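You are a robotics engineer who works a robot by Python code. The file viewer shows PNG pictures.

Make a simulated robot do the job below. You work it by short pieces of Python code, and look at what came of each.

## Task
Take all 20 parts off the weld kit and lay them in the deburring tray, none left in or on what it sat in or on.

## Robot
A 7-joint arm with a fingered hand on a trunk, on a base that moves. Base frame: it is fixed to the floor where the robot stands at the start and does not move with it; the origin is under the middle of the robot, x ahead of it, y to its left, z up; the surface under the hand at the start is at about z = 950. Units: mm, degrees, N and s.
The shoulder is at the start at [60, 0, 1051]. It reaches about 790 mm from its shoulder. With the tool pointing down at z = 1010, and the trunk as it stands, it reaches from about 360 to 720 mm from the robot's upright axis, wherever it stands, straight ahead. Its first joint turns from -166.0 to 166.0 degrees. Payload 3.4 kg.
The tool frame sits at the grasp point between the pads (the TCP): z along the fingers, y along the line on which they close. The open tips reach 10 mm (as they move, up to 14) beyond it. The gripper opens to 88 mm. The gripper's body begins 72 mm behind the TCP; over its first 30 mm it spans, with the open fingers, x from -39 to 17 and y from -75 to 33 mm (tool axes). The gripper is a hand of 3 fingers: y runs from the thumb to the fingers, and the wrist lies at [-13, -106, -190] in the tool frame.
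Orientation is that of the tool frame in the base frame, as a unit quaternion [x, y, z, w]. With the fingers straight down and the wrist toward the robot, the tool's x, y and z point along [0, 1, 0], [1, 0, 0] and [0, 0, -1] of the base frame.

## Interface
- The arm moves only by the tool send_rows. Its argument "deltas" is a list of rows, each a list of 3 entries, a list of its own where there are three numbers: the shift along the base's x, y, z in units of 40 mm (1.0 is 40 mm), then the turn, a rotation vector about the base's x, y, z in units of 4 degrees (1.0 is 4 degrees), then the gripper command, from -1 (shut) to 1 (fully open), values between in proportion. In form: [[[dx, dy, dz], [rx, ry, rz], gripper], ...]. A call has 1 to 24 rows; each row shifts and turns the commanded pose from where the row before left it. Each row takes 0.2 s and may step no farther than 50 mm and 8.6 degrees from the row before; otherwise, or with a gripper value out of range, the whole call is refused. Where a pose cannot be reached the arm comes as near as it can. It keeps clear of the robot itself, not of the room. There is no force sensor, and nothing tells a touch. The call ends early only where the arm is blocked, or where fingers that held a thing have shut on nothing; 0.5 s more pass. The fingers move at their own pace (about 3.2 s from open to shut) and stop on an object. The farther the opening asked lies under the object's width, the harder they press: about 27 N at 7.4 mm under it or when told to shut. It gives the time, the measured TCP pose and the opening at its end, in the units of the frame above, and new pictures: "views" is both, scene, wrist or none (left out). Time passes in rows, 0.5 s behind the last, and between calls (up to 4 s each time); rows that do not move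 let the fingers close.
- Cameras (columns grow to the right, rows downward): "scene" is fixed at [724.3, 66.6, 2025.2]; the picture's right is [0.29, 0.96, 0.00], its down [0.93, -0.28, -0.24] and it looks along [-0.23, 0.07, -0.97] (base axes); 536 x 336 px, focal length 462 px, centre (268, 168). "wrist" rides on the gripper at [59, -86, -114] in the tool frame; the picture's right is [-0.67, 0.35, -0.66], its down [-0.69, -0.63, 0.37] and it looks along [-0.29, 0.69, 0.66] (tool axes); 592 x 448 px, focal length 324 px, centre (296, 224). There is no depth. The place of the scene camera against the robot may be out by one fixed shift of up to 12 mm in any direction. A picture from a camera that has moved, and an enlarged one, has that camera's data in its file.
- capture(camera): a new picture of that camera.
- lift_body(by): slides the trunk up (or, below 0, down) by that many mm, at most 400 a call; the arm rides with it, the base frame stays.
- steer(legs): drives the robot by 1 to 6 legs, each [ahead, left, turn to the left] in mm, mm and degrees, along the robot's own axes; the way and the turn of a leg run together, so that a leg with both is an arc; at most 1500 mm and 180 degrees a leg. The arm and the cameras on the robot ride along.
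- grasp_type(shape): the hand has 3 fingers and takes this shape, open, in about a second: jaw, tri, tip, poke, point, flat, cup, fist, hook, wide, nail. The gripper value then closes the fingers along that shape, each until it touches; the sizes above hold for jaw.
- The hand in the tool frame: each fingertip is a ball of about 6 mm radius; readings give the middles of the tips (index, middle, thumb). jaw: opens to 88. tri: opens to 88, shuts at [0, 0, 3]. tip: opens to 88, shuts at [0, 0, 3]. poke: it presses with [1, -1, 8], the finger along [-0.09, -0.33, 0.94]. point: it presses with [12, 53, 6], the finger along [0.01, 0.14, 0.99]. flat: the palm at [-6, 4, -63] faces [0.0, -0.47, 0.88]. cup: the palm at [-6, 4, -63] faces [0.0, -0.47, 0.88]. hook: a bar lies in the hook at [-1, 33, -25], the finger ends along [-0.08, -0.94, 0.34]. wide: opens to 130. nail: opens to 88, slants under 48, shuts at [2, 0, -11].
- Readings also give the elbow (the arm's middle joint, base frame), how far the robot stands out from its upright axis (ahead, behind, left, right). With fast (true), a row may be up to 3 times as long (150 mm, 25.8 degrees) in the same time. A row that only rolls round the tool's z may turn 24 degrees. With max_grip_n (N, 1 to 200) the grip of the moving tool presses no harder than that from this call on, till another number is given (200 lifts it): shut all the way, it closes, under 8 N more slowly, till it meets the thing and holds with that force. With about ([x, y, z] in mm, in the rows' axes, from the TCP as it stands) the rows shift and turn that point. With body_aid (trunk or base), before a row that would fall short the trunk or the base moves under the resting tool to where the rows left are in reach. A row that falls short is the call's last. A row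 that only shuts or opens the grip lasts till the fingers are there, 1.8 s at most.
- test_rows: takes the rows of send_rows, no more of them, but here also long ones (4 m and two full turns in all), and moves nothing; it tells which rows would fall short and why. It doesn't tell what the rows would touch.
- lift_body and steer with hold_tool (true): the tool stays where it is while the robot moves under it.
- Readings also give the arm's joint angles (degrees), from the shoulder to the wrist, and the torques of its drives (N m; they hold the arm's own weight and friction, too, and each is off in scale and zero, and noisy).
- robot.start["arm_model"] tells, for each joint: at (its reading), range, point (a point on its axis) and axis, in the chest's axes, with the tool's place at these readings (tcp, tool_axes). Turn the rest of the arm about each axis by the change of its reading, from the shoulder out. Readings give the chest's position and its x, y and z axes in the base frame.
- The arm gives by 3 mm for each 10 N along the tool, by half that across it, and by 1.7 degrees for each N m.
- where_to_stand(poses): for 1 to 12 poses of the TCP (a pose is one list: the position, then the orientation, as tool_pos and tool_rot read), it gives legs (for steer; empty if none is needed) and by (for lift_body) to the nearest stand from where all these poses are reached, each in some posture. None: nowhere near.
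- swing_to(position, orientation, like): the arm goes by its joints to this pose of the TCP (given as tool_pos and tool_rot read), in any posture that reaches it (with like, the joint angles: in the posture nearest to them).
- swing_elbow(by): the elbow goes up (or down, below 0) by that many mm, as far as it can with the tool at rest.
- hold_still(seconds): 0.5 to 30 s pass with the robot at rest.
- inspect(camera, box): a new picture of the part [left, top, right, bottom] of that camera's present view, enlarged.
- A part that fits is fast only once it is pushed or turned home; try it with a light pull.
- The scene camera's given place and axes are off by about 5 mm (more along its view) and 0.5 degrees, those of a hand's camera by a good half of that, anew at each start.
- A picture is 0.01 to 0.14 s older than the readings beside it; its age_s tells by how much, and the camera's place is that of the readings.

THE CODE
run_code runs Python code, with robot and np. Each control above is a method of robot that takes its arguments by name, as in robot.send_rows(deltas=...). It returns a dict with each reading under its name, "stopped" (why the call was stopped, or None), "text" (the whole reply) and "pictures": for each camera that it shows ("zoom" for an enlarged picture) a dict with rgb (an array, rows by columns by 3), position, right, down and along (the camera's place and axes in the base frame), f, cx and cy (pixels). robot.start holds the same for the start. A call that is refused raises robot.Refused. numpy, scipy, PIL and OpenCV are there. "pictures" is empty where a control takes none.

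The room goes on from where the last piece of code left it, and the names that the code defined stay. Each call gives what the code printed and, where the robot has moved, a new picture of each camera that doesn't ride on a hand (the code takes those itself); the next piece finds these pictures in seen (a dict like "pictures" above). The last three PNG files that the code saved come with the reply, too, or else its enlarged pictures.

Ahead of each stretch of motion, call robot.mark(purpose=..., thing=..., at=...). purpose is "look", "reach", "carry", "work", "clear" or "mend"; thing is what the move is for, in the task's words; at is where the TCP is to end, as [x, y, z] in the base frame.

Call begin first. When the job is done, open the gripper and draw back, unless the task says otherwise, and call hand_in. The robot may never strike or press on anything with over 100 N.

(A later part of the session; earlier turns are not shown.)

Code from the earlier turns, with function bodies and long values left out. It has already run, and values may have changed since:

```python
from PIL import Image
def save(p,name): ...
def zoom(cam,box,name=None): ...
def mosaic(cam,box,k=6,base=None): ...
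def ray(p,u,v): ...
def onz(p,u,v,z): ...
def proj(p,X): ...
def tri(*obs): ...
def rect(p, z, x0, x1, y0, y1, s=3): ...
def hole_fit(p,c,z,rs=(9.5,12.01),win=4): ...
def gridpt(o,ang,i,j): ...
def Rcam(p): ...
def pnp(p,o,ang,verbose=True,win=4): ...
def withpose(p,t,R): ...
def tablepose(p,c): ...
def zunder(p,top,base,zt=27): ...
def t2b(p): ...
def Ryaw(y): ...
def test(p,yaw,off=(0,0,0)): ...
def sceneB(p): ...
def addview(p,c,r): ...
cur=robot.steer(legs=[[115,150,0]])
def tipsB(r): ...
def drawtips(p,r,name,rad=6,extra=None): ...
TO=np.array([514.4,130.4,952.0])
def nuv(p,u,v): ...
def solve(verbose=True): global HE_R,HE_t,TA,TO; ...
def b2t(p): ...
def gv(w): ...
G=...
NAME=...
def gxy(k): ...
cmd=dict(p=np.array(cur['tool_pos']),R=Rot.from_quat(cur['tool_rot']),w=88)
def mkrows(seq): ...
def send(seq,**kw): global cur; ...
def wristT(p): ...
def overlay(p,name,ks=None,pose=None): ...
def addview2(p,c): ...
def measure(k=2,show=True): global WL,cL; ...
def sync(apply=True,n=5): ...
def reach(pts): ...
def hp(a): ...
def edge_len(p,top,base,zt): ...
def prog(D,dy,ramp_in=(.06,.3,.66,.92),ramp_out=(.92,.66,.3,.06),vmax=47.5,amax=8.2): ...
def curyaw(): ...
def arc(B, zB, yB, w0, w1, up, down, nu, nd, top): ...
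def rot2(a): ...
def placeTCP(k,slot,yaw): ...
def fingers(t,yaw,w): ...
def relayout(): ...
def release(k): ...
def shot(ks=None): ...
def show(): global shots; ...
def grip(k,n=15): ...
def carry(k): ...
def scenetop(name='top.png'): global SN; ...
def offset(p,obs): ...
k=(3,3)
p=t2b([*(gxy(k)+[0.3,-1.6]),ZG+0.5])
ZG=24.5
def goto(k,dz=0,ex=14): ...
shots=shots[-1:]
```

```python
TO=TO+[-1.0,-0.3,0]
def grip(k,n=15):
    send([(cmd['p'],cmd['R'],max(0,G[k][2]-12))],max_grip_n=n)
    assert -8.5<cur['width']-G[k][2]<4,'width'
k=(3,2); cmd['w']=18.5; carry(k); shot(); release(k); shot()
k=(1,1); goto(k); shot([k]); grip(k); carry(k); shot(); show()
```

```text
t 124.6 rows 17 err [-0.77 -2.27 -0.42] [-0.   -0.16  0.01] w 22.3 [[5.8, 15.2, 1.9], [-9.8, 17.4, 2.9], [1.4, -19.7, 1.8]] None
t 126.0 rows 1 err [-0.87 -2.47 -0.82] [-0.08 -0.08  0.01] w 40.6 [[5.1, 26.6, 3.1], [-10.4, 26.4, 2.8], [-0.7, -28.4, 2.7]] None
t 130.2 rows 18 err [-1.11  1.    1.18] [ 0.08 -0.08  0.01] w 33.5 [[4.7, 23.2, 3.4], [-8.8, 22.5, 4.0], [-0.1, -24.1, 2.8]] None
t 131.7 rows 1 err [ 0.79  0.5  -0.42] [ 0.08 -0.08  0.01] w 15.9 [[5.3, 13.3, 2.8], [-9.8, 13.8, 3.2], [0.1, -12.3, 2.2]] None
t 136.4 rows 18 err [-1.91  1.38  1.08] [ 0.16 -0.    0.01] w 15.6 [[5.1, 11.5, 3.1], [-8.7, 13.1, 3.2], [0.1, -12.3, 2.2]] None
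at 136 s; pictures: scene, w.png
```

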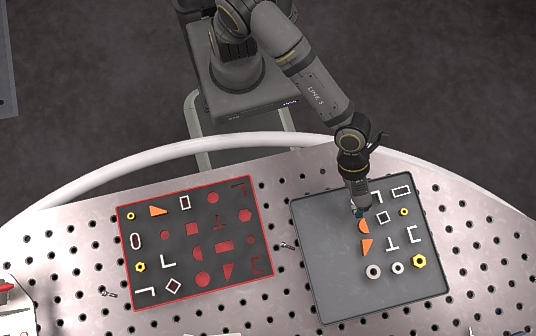

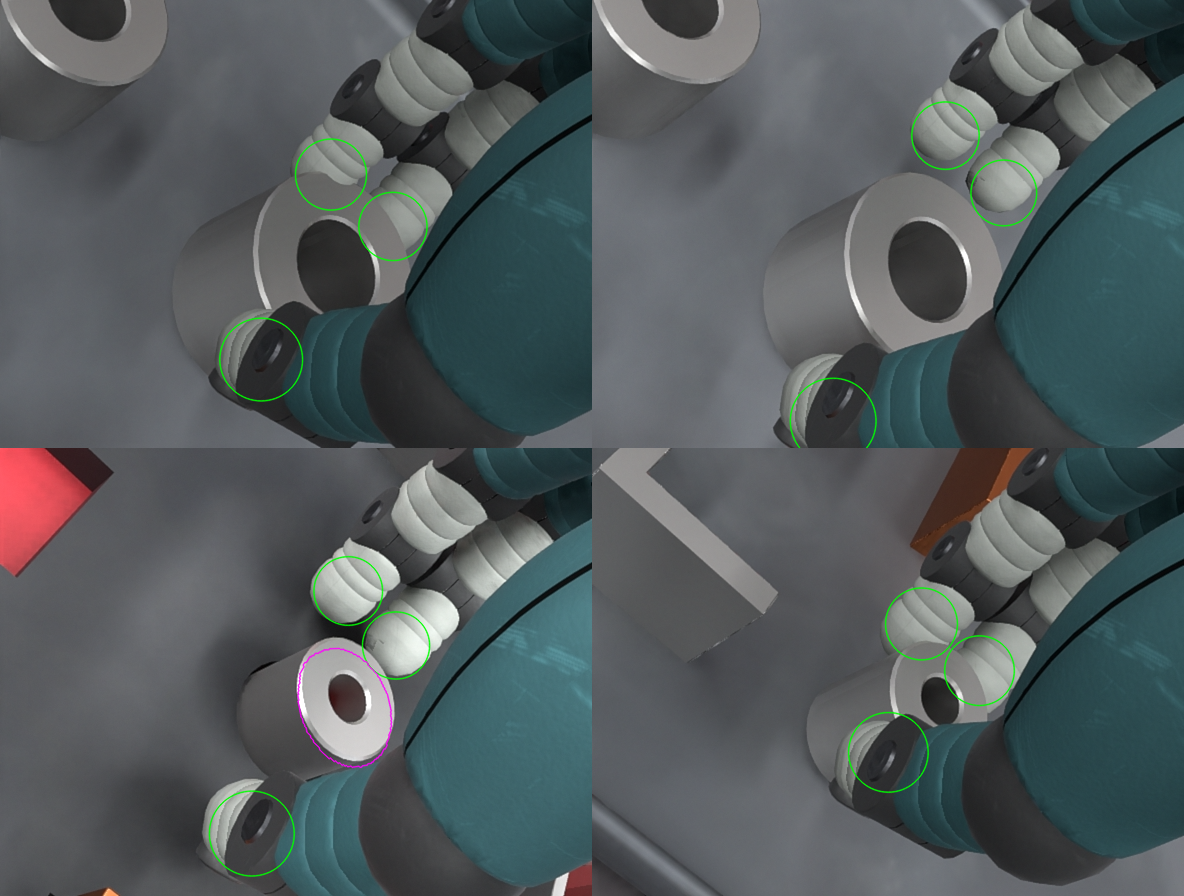

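```python
TO=TO+[0.5,0,0]
G[(2,1)]=((135.0,-238),1,5,0)
release((1,1)); shot()
k=(0,2); goto(k,0.3,12); shot([k]); grip(k); shot(); carry(k); shot(); release(k); shot()
k=(2,1); goto(k,0,13); shot([k]); show()
```

```text
t 137.8 rows 1 err [-2.31  0.38 -0.92] [ 0.16 -0.    0.01] w 31.0 [[4.6, 20.0, 2.8], [-8.7, 21.2, 3.2], [0.1, -21.3, 1.9]] None
t 142.2 rows 16 err [-0.33  0.62  1.28] [ 0.16 -0.    0.01] w 41.4 [[5.1, 25.8, 2.9], [-8.7, 27.2, 3.0], [0.0, -27.6, 1.4]] None
t 143.4 rows 1 err [0.07 0.32 1.08] [ 0.16 -0.    0.01] w 28.2 [[4.9, 20.1, 3.5], [-8.8, 19.3, 1.9], [-0.7, -17.4, 2.0]] None
t 148.1 rows 17 err [ 1.18 -0.51 -0.02] [-0.   -0.16  0.17] w 27.1 [[4.4, 19.2, 2.7], [-8.8, 19.3, 1.9], [-0.7, -17.4, 2.0]] None
t 149.3 rows 1 err [ 0.88 -0.21 -0.12] [ 0.16 -0.17  0.17] w 40.1 [[5.3, 25.4, 3.2], [-10.3, 25.8, 2.9], [-0.9, -26.7, 1.7]] None
t 153.7 rows 16 err [-0.6  -0.06 -0.22] [ 0.16 -0.17  0.17] w 18.9 [[4.8, 15.2, 4.4], [-9.9, 14.3, 3.0], [-0.2, -15.2, 1.5]] None
at 154 s; pictures: scene, w.png
```

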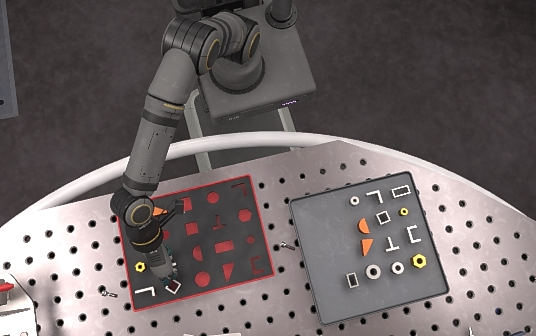

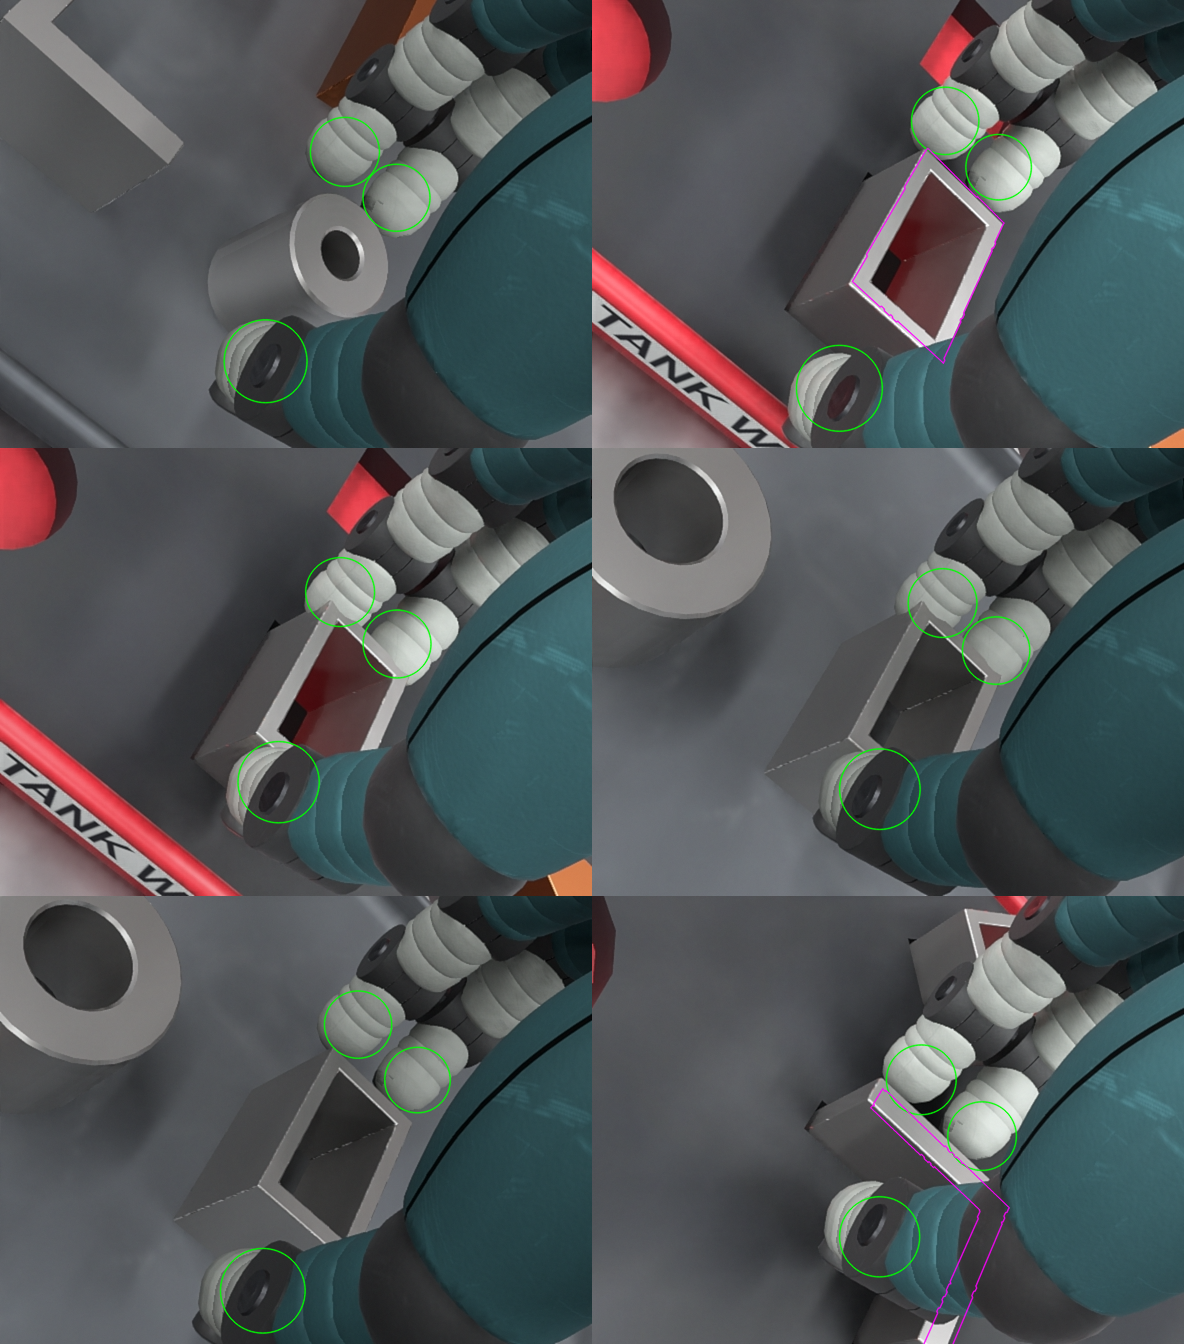

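```python
k=(2,1); grip(k); shot(); carry(k); shot(); release(k); shot()
TO=TO+[0.4,0.6,0]
k=(1,0); goto(k,0,13); shot([k]); show()
```

```text
t 155.1 rows 1 err [ 1.8   1.04 -0.62] [ 0.16 -0.17  0.17] w 0.0 [[7.4, 4.4, 4.2], [-8.5, 4.6, 3.3], [0.4, -7.2, 2.2]] None
t 159.3 rows 17 err [-0.39  0.08  0.18] [ 0.16 -0.17  0.17] w 0.0 [[6.7, 3.8, 4.8], [-8.5, 4.6, 3.3], [0.4, -7.7, 2.8]] None
t 160.7 rows 1 err [-0.49 -0.02  0.08] [ 0.16 -0.17  0.17] w 14.6 [[5.1, 13.9, 2.4], [-9.3, 13.1, 3.6], [-0.9, -15.4, 2.9]] None
t 165.4 rows 17 err [-0.78 -1.16 -0.02] [ 0.16 -0.17  0.17] w 51.0 [[5.9, 31.1, 2.9], [-10.3, 31.1, 2.7], [0.0, -31.6, 4.2]] None
at 165 s; pictures: scene, w.png
```

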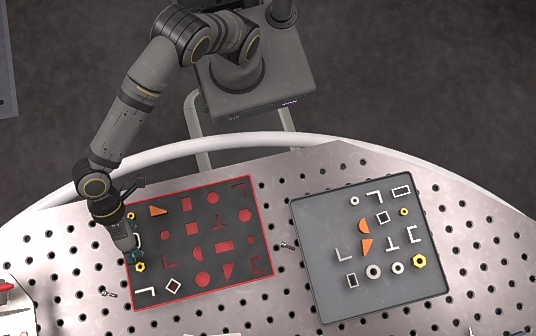

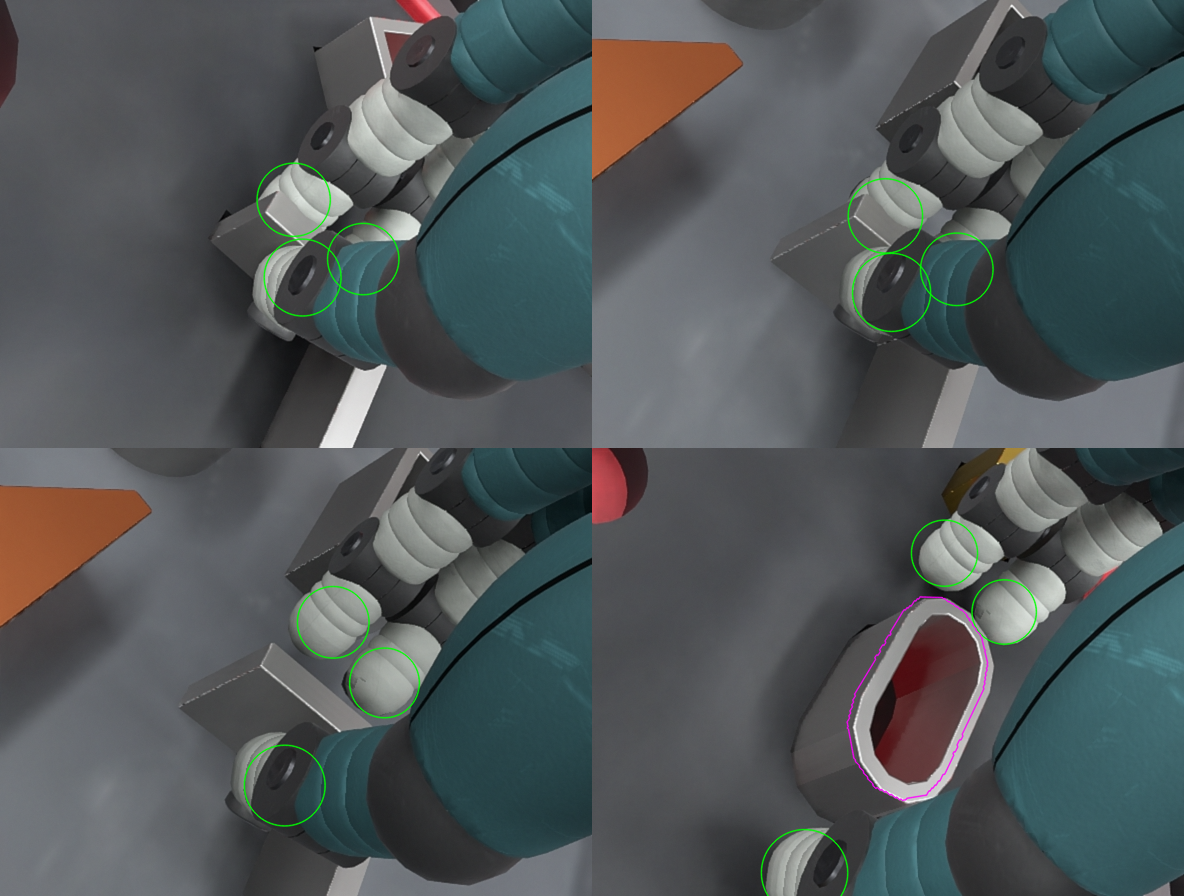

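```python
k=(1,0); grip(k); shot(); carry(k); shot(); release(k); shot()
k=(3,0); goto(k,0,14); shot([k]); show()
```

```text
t 166.6 rows 1 err [-0.68 -0.96 -0.12] [ 0.16 -0.17  0.17] w 33.1 [[5.2, 20.4, 3.5], [-11.0, 21.6, 2.6], [0.0, -21.5, 1.6]] None
t 171.0 rows 18 err [0.59 0.17 3.58] [ 0.16 -0.17  0.17] w 30.7 [[5.7, 20.3, 3.3], [-10.2, 21.2, 2.6], [0.0, -21.5, 1.6]] None
t 172.4 rows 1 err [ 0.19 -0.33  3.58] [ 0.16 -0.17  0.17] w 47.3 [[5.5, 29.5, 3.4], [-8.3, 29.7, 2.9], [-0.1, -30.9, 1.6]] None
t 177.0 rows 17 err [ 0.92 -0.04 -0.72] [ 0.16 -0.17  0.17] w 20.6 [[4.6, 15.9, 2.5], [-8.6, 15.1, 2.9], [0.1, -15.4, 1.8]] None
at 177 s; pictures: scene, w.png
```

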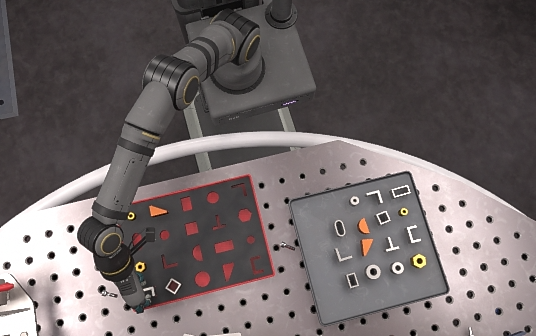

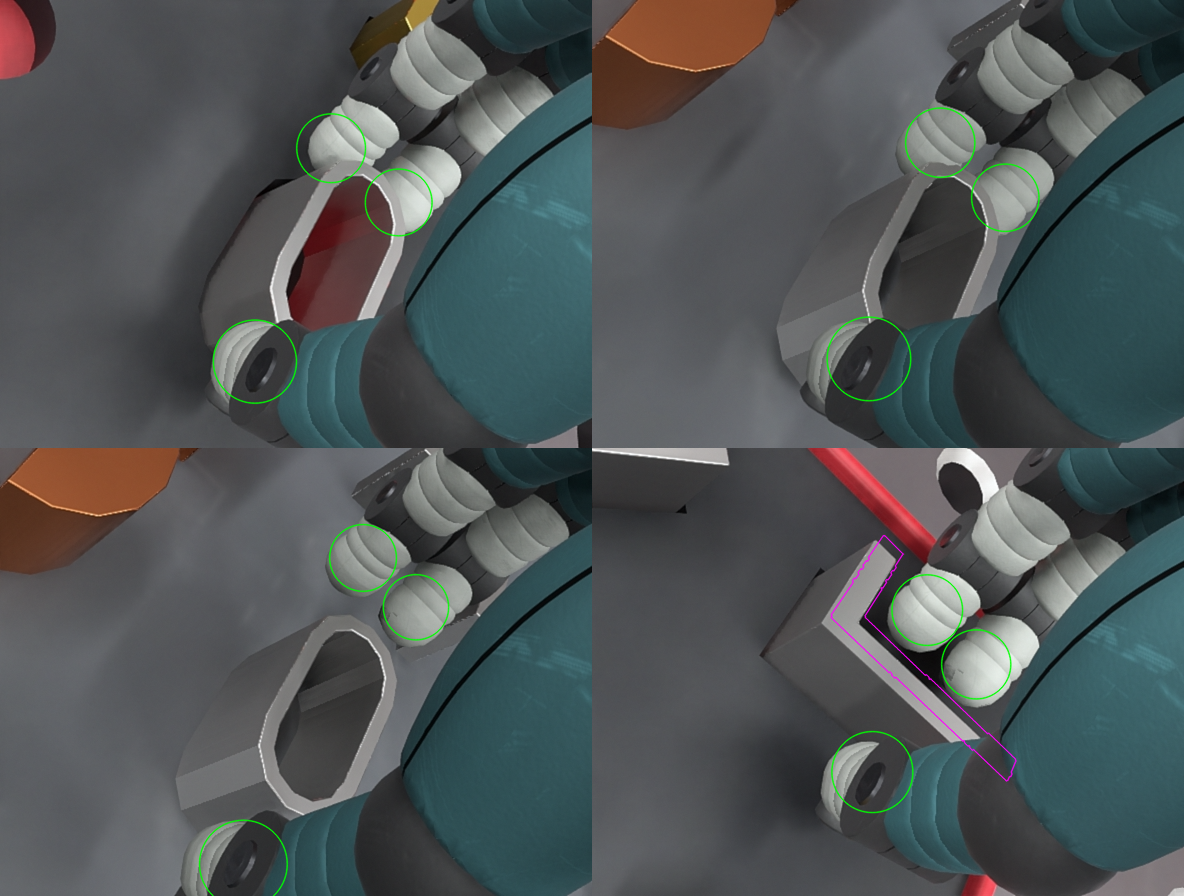

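```python
k=(3,0); grip(k); shot(); carry(k); shot(); release(k); shot()
k=(3,1); goto(k,0,14); shot([k]); show(); scenetop()
```

```text
t 178.9 rows 1 err [ 1.02  0.06 -0.82] [ 0.16 -0.17  0.17] w 2.5 [[3.3, 6.1, 3.1], [-9.2, 5.2, 2.7], [0.5, -7.2, 2.0]] None
t 183.3 rows 18 err [-1.    0.07  0.78] [ 0.16 -0.17  0.17] w 2.4 [[3.3, 6.1, 3.1], [-9.9, 5.6, 2.5], [0.5, -7.2, 2.0]] None
t 184.6 rows 1 err [ 0.2  -0.23 -0.42] [ 0.08 -0.08  0.01] w 17.0 [[4.4, 14.1, 2.8], [-10.6, 14.4, 2.9], [-1.0, -13.7, 1.9]] None
t 188.3 rows 16 err [-1.64  1.09 -0.22] [0.17 0.19 0.35] w 38.6 [[5.0, 24.6, 2.3], [-9.1, 24.7, 4.1], [0.0, -26.7, 2.1]] None
at 188 s; pictures: scene, w.png, top.png
```

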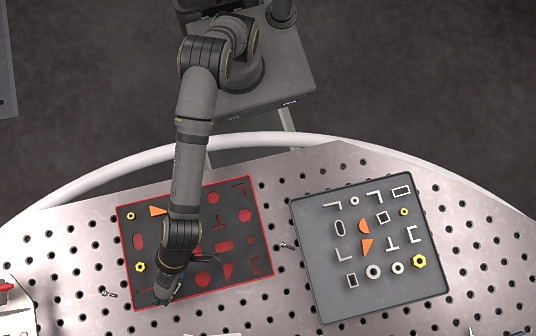

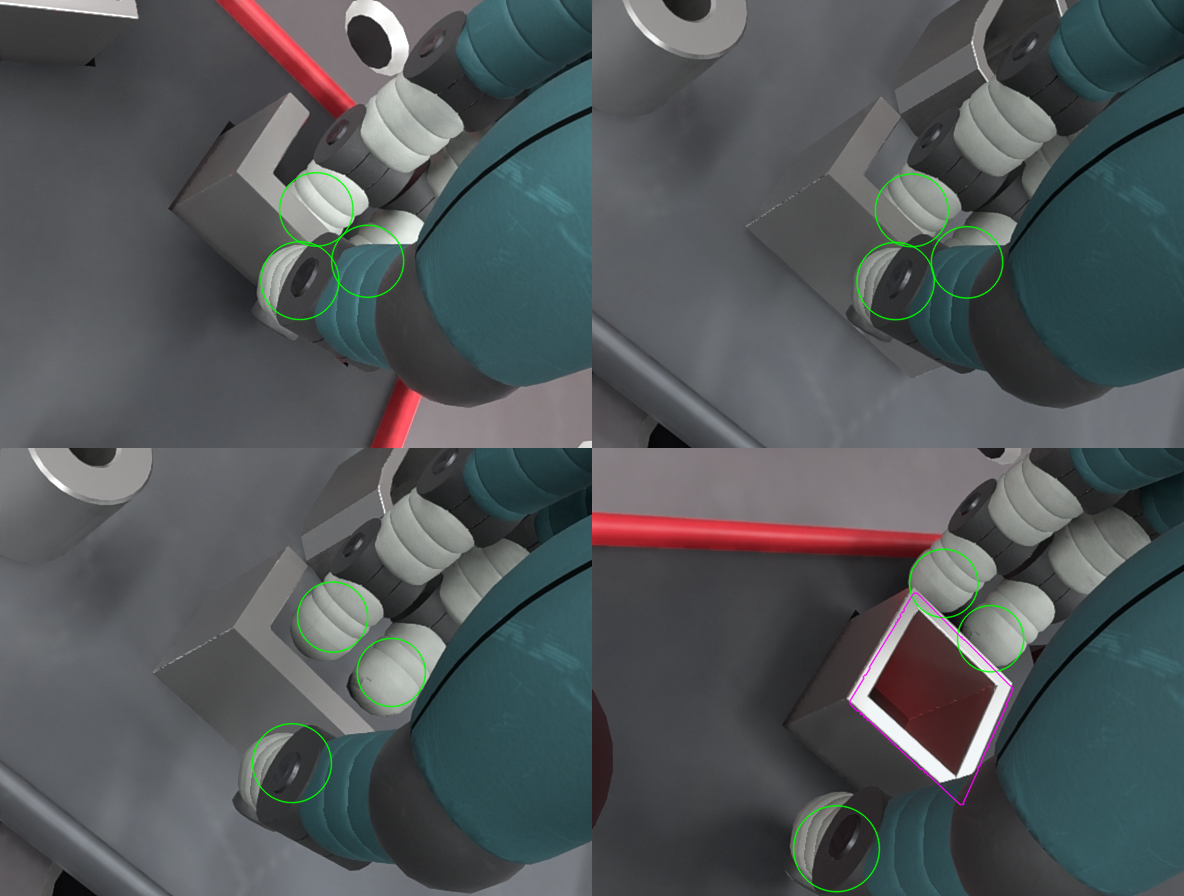

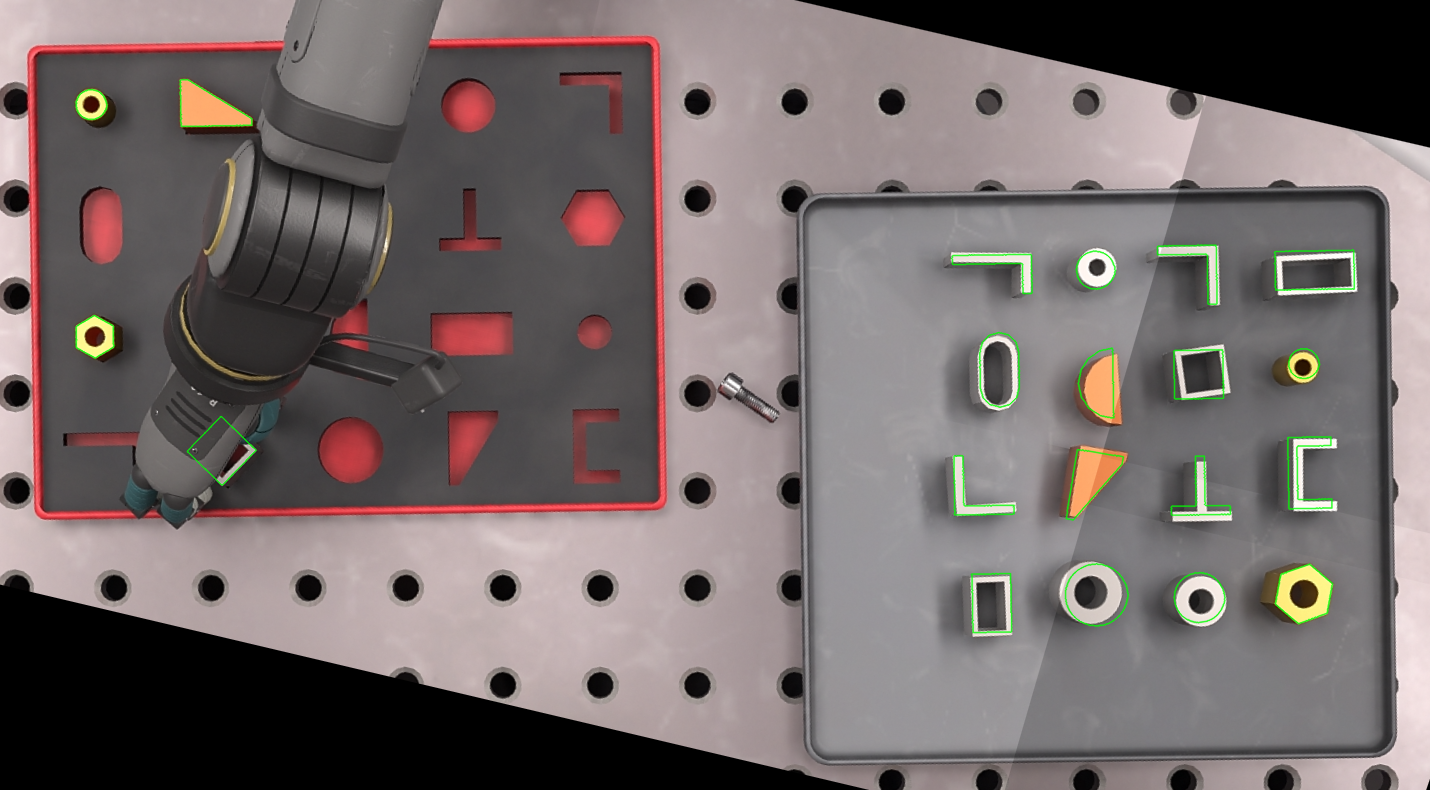

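```python
def gripc(k,d,n=15):
    p=cmd['p']+np.r_[d,0]
    send([(p,cmd['R'],G[k][2]+6),(p,cmd['R'],max(0,G[k][2]-12))],max_grip_n=n)
    assert -8.5<cur['width']-G[k][2]<4,'width'
k=(3,1); gripc(k,[1.4,-1.3]); shot(); carry(k); shot(); release(k); shot()
k=(2,0); goto(k,0,14); shot([k]); show()
```

```text
t 189.5 rows 2 err [-0.84 -0.01 -0.52] [ 0.15 -0.06  0.35] w 23.1 [[3.9, 16.7, 3.6], [-9.9, 17.2, 3.0], [-0.2, -15.5, 2.6]] None
t 193.1 rows 16 err [-2.76 -0.86  0.28] [ 0.11 -0.2   0.15] w 21.7 [[3.6, 16.2, 2.5], [-9.9, 17.2, 3.0], [-0.2, -15.5, 2.6]] None
t 194.3 rows 1 err [-1.06  0.24 -0.02] [ 0.11 -0.2   0.15] w 35.2 [[5.3, 22.8, 2.6], [-10.0, 23.0, 3.0], [-0.2, -23.8, 1.5]] None
t 198.6 rows 16 err [0.83 0.5  0.18] [-0.06  0.1   0.02] w 33.3 [[5.0, 21.9, 3.2], [-8.3, 22.3, 2.9], [-0.3, -23.5, 2.2]] None
at 199 s; pictures: scene, w.png
```

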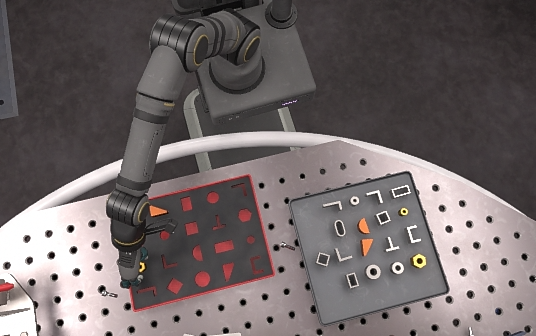

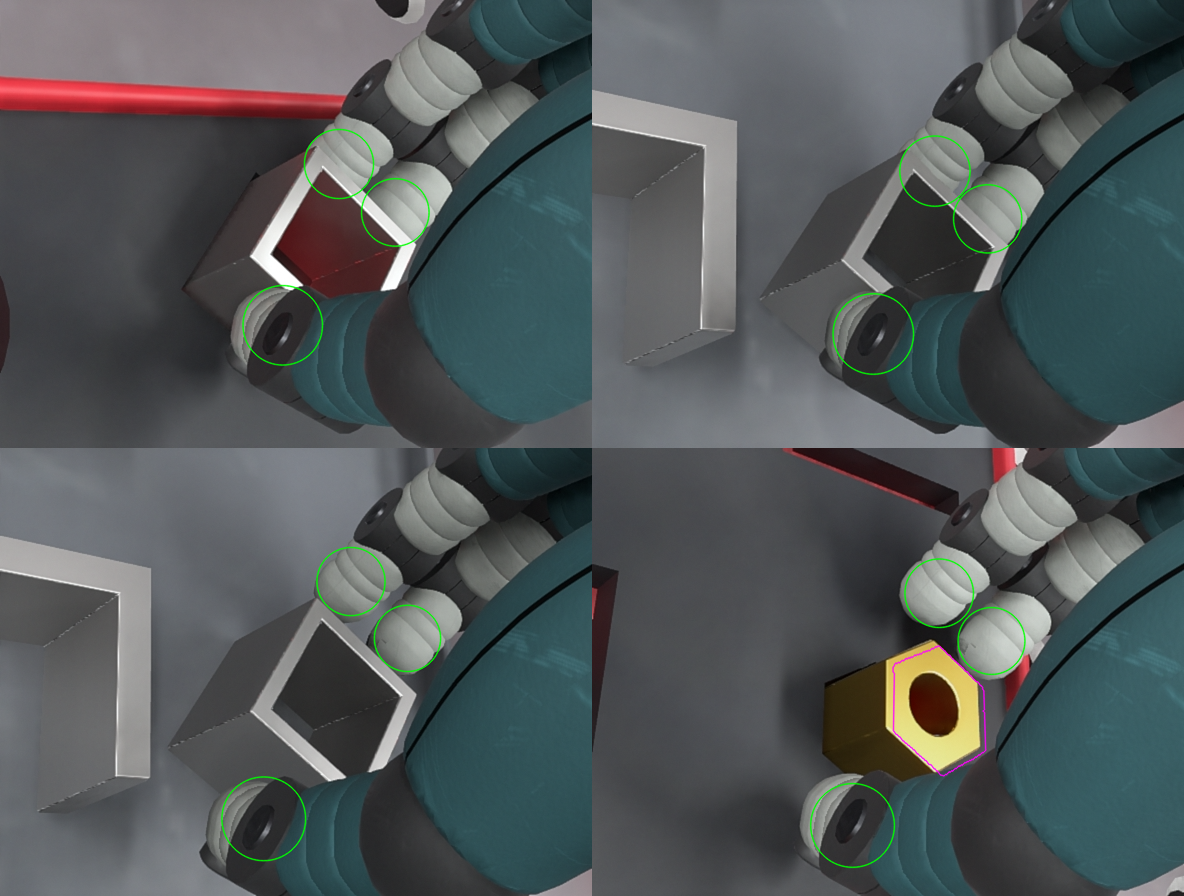

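```python
k=(2,0); grip(k); shot(); carry(k); shot(); release(k); shot()
G[(0,1)]=((9.6,-246.2),-9,18,1.0)
k=(0,1); goto(k,0,14); shot([k]); show()
```

```text
t 200.0 rows 1 err [ 1.23  0.8  -0.02] [-0.06  0.1   0.18] w 15.0 [[5.0, 11.7, 3.3], [-10.5, 13.3, 4.7], [0.7, -13.0, 2.5]] None
t 204.4 rows 17 err [-1.06  0.92 -0.52] [-0.07 -0.32 -0.14] w 13.4 [[5.2, 10.1, 1.4], [-10.0, 12.3, 3.0], [-0.3, -13.2, 2.3]] None
t 205.8 rows 1 err [-0.96  0.82 -0.92] [-0.07 -0.32 -0.14] w 28.4 [[5.4, 20.5, 4.7], [-9.6, 20.4, 3.0], [0.3, -21.0, 2.7]] None
t 209.8 rows 16 err [ 0.26 -1.45  1.28] [-0.07  0.09  0.1 ] w 31.0 [[5.5, 22.2, 4.6], [-8.3, 22.4, 3.1], [-0.1, -22.0, 1.7]] None
at 210 s; pictures: scene, w.png
```

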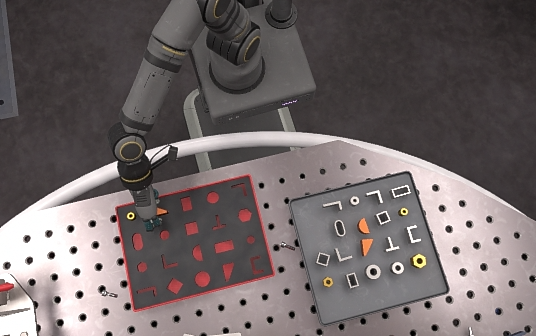

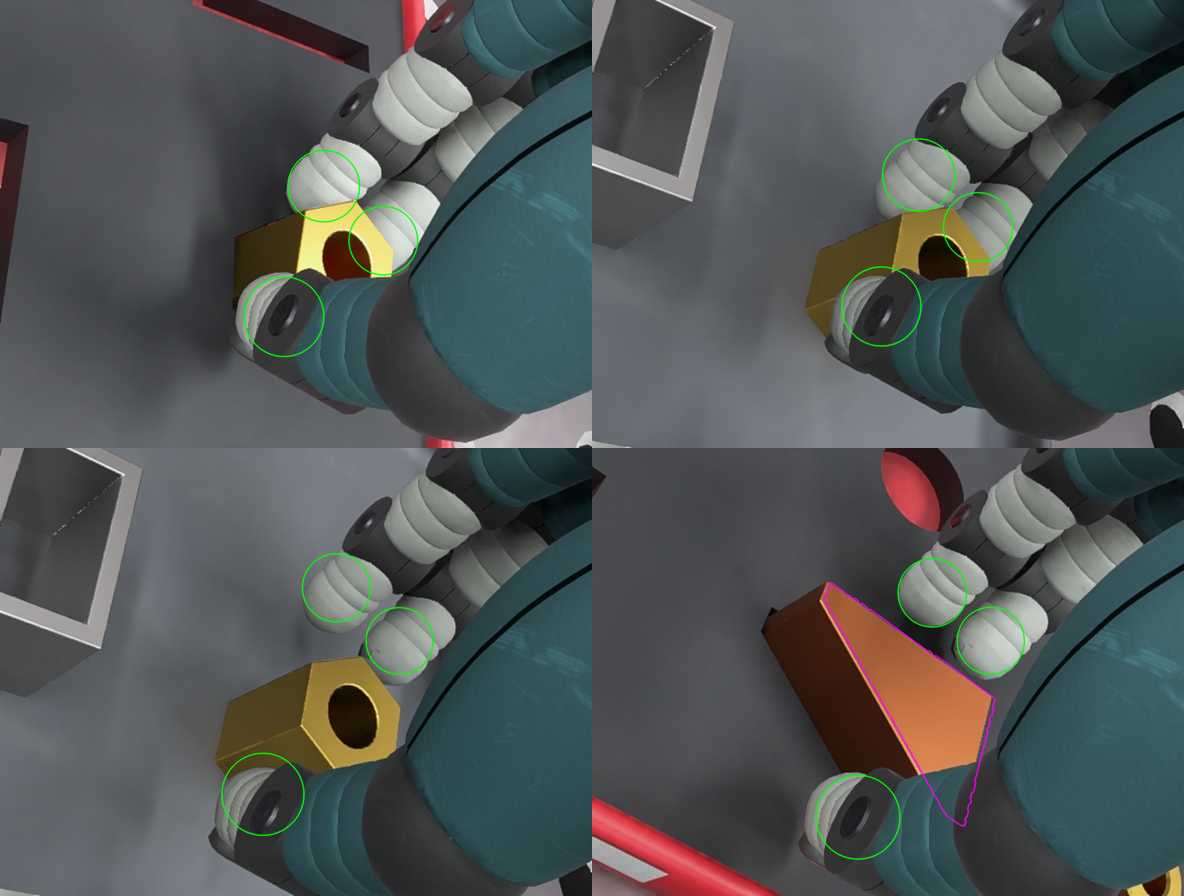

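```python
k=(0,1); gripc(k,[0,1.2]); shot(); carry(k); shot(); show()
```

```text
t 211.3 rows 2 err [ 0.66 -0.65  0.58] [-0.07  0.09  0.1 ] w 14.2 [[6.3, 10.2, 3.1], [-8.7, 12.9, 2.0], [-0.8, -11.5, 1.9]] None
t 214.8 rows 16 err [-0.48  1.27  0.88] [-0.07  0.09  0.1 ] w 13.8 [[6.3, 10.2, 3.1], [-8.7, 12.9, 2.0], [-0.8, -11.5, 1.9]] None
at 215 s; pictures: scene, w.png
```

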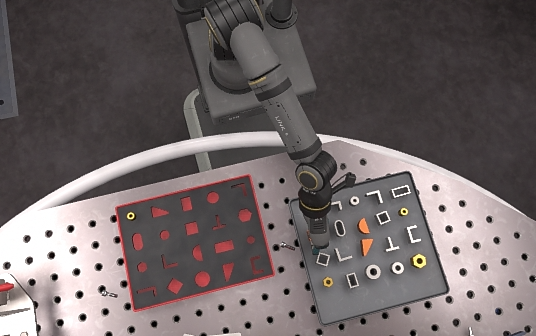

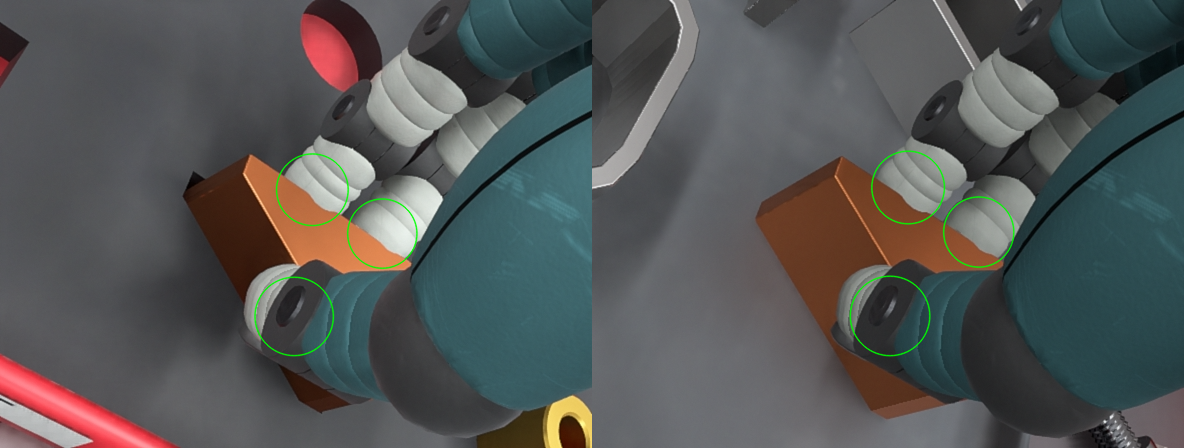

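```python
release((0,1)); shot()
k=(0,0); goto(k,0,14); shot([k]); grip(k); shot(); carry(k); shot(); show()
```

```text
t 216.2 rows 1 err [-0.38  1.27  0.38] [-0.07  0.09  0.1 ] w 29.8 [[4.8, 20.5, 3.7], [-9.4, 20.1, 2.7], [-0.7, -20.4, 1.9]] None
t 219.7 rows 16 err [-0.21 -2.61  0.38] [-0.14  0.18  0.04] w 30.3 [[4.8, 20.5, 3.7], [-9.4, 20.1, 2.7], [-0.7, -20.4, 1.9]] None
t 221.5 rows 1 err [-0.31 -2.41  0.18] [-0.14  0.18  0.04] w 10.3 [[5.0, 9.5, 2.6], [-9.1, 6.3, 3.3], [1.6, -12.0, 1.8]] None
t 225.3 rows 17 err [1.51 0.84 0.18] [0.18 0.14 0.11] w 7.9 [[6.2, 8.7, 4.8], [-9.4, 7.1, 3.9], [-0.4, -12.4, 1.8]] None
at 225 s; pictures: scene, w.png
```

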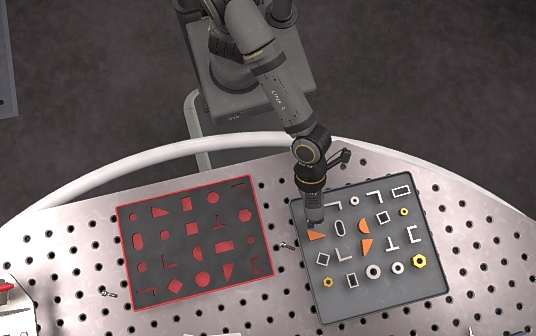

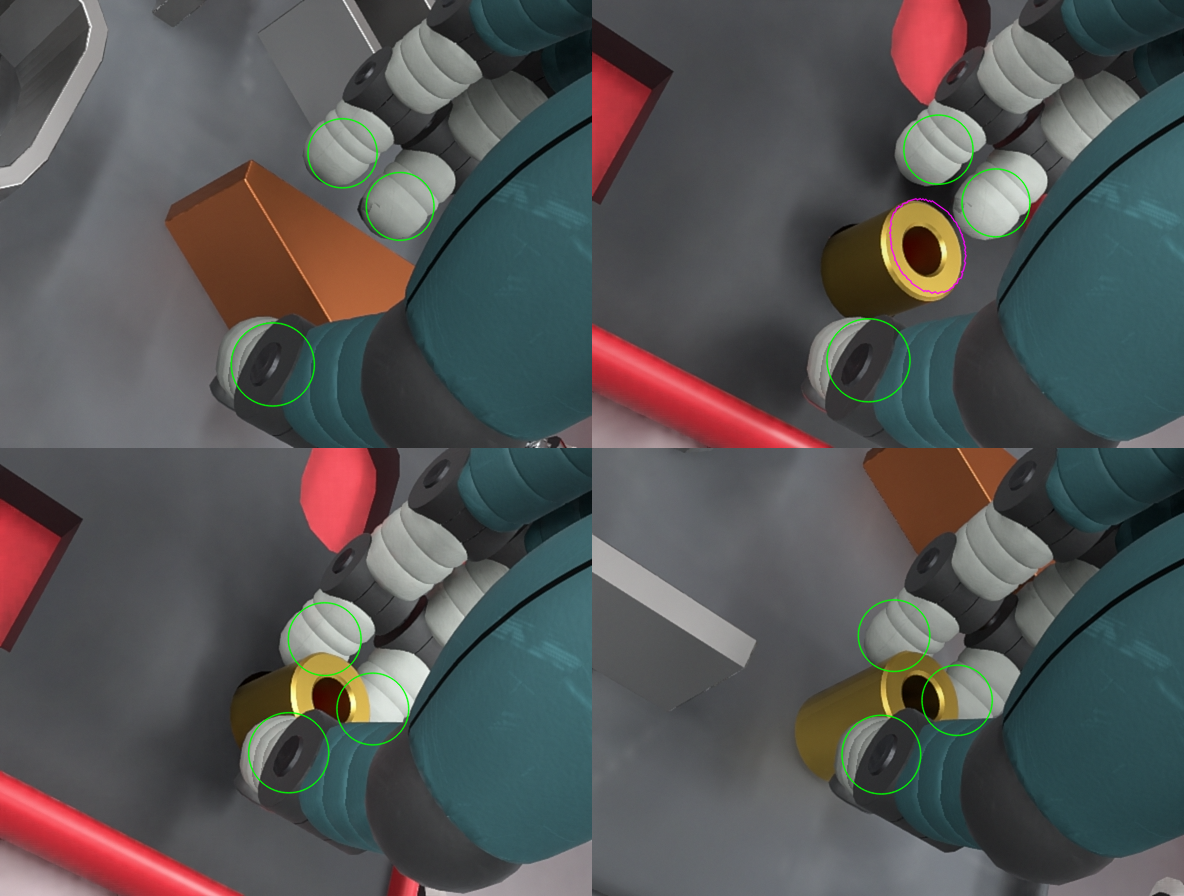

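```python
release((0,0))
p=cmd['p'].copy(); R=cmd['R']
offs=[(0,0,8,26),(0,0,26,26),(-3,-3,55,40),(-12,-12,95,88),(-25,-25,135,88),(-38,-38,170,88),(-47,-47,192,88),(-50,-50,200,88)]
robot.mark(purpose='clear',thing='deburring tray',at=(p+offs[-1][:3]).tolist())
send([(p+o[:3],R,o[3]) for o in offs])
scenetop(); Image.fromarray(rect(SN,27,-45,350,-350,365,2)).save('top.png')
save(mosaic('wrist',[0,0,592,448],2),'w.png')
```

```text
t 226.7 rows 1 err [1.41 0.84 0.48] [ 0.16 -0.02  0.11] w 26.1 [[4.8, 18.3, 2.4], [-9.1, 19.0, 3.9], [-0.7, -20.0, 1.8]] None
t 229.3 rows 8 err [ 1.11 -0.16 -0.62] [ 0.16 -0.02  0.11] w 82.0 [[5.1, 49.2, 1.9], [-8.9, 49.8, 2.5], [0.5, -50.0, 0.6]] None
at 229 s; pictures: scene, top.png, w.png
```

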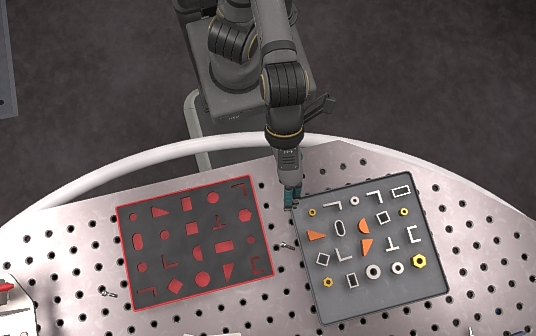

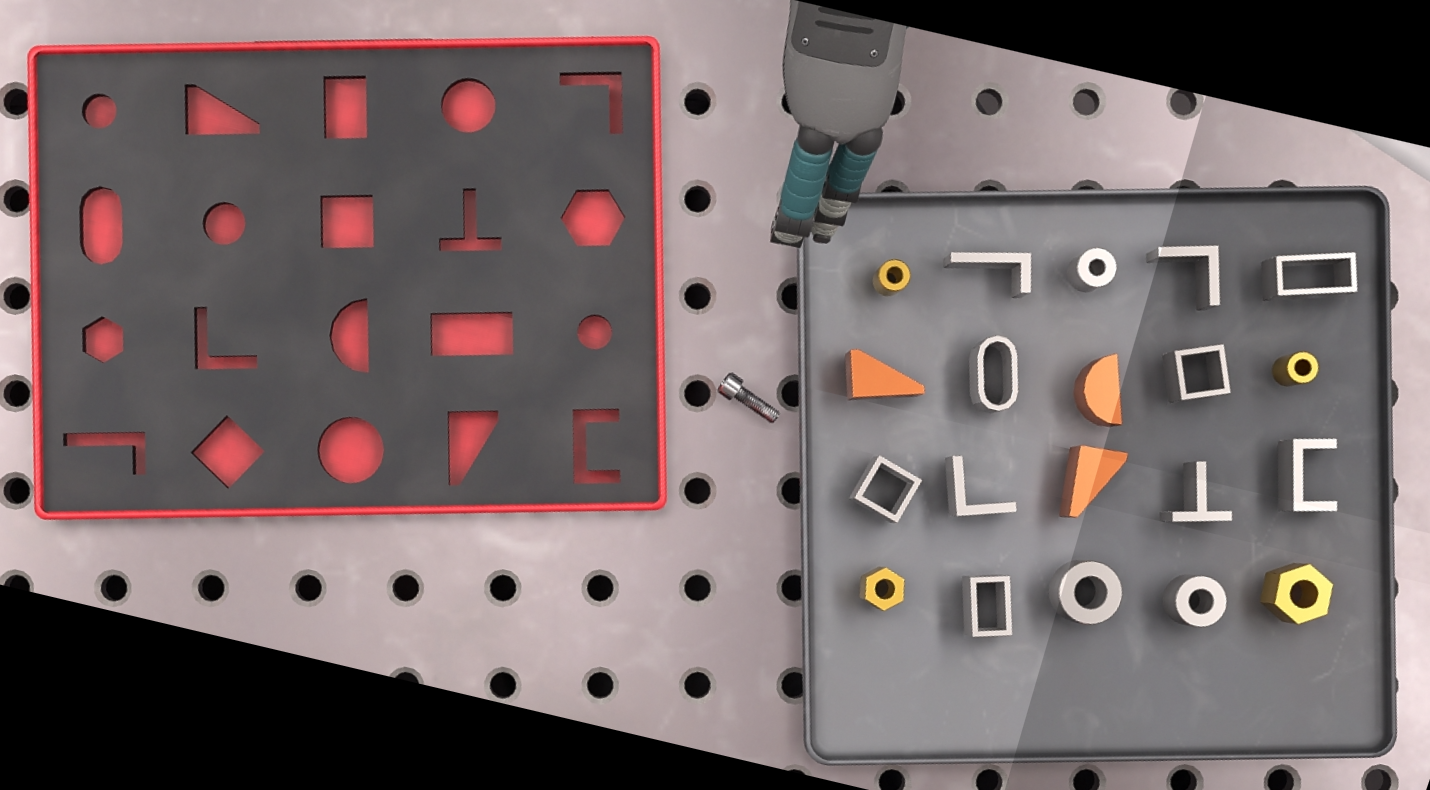

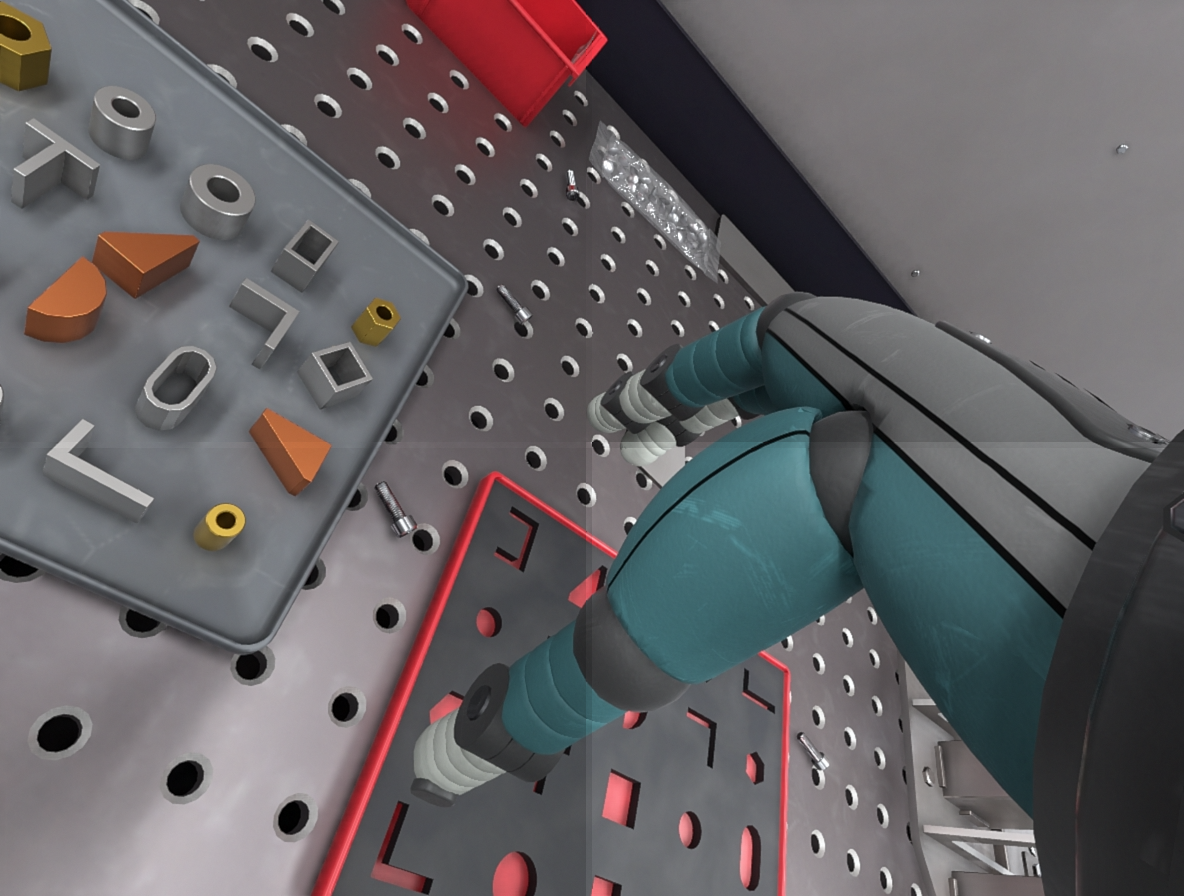

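Request:
hand_in()

```text
Handed in.
```

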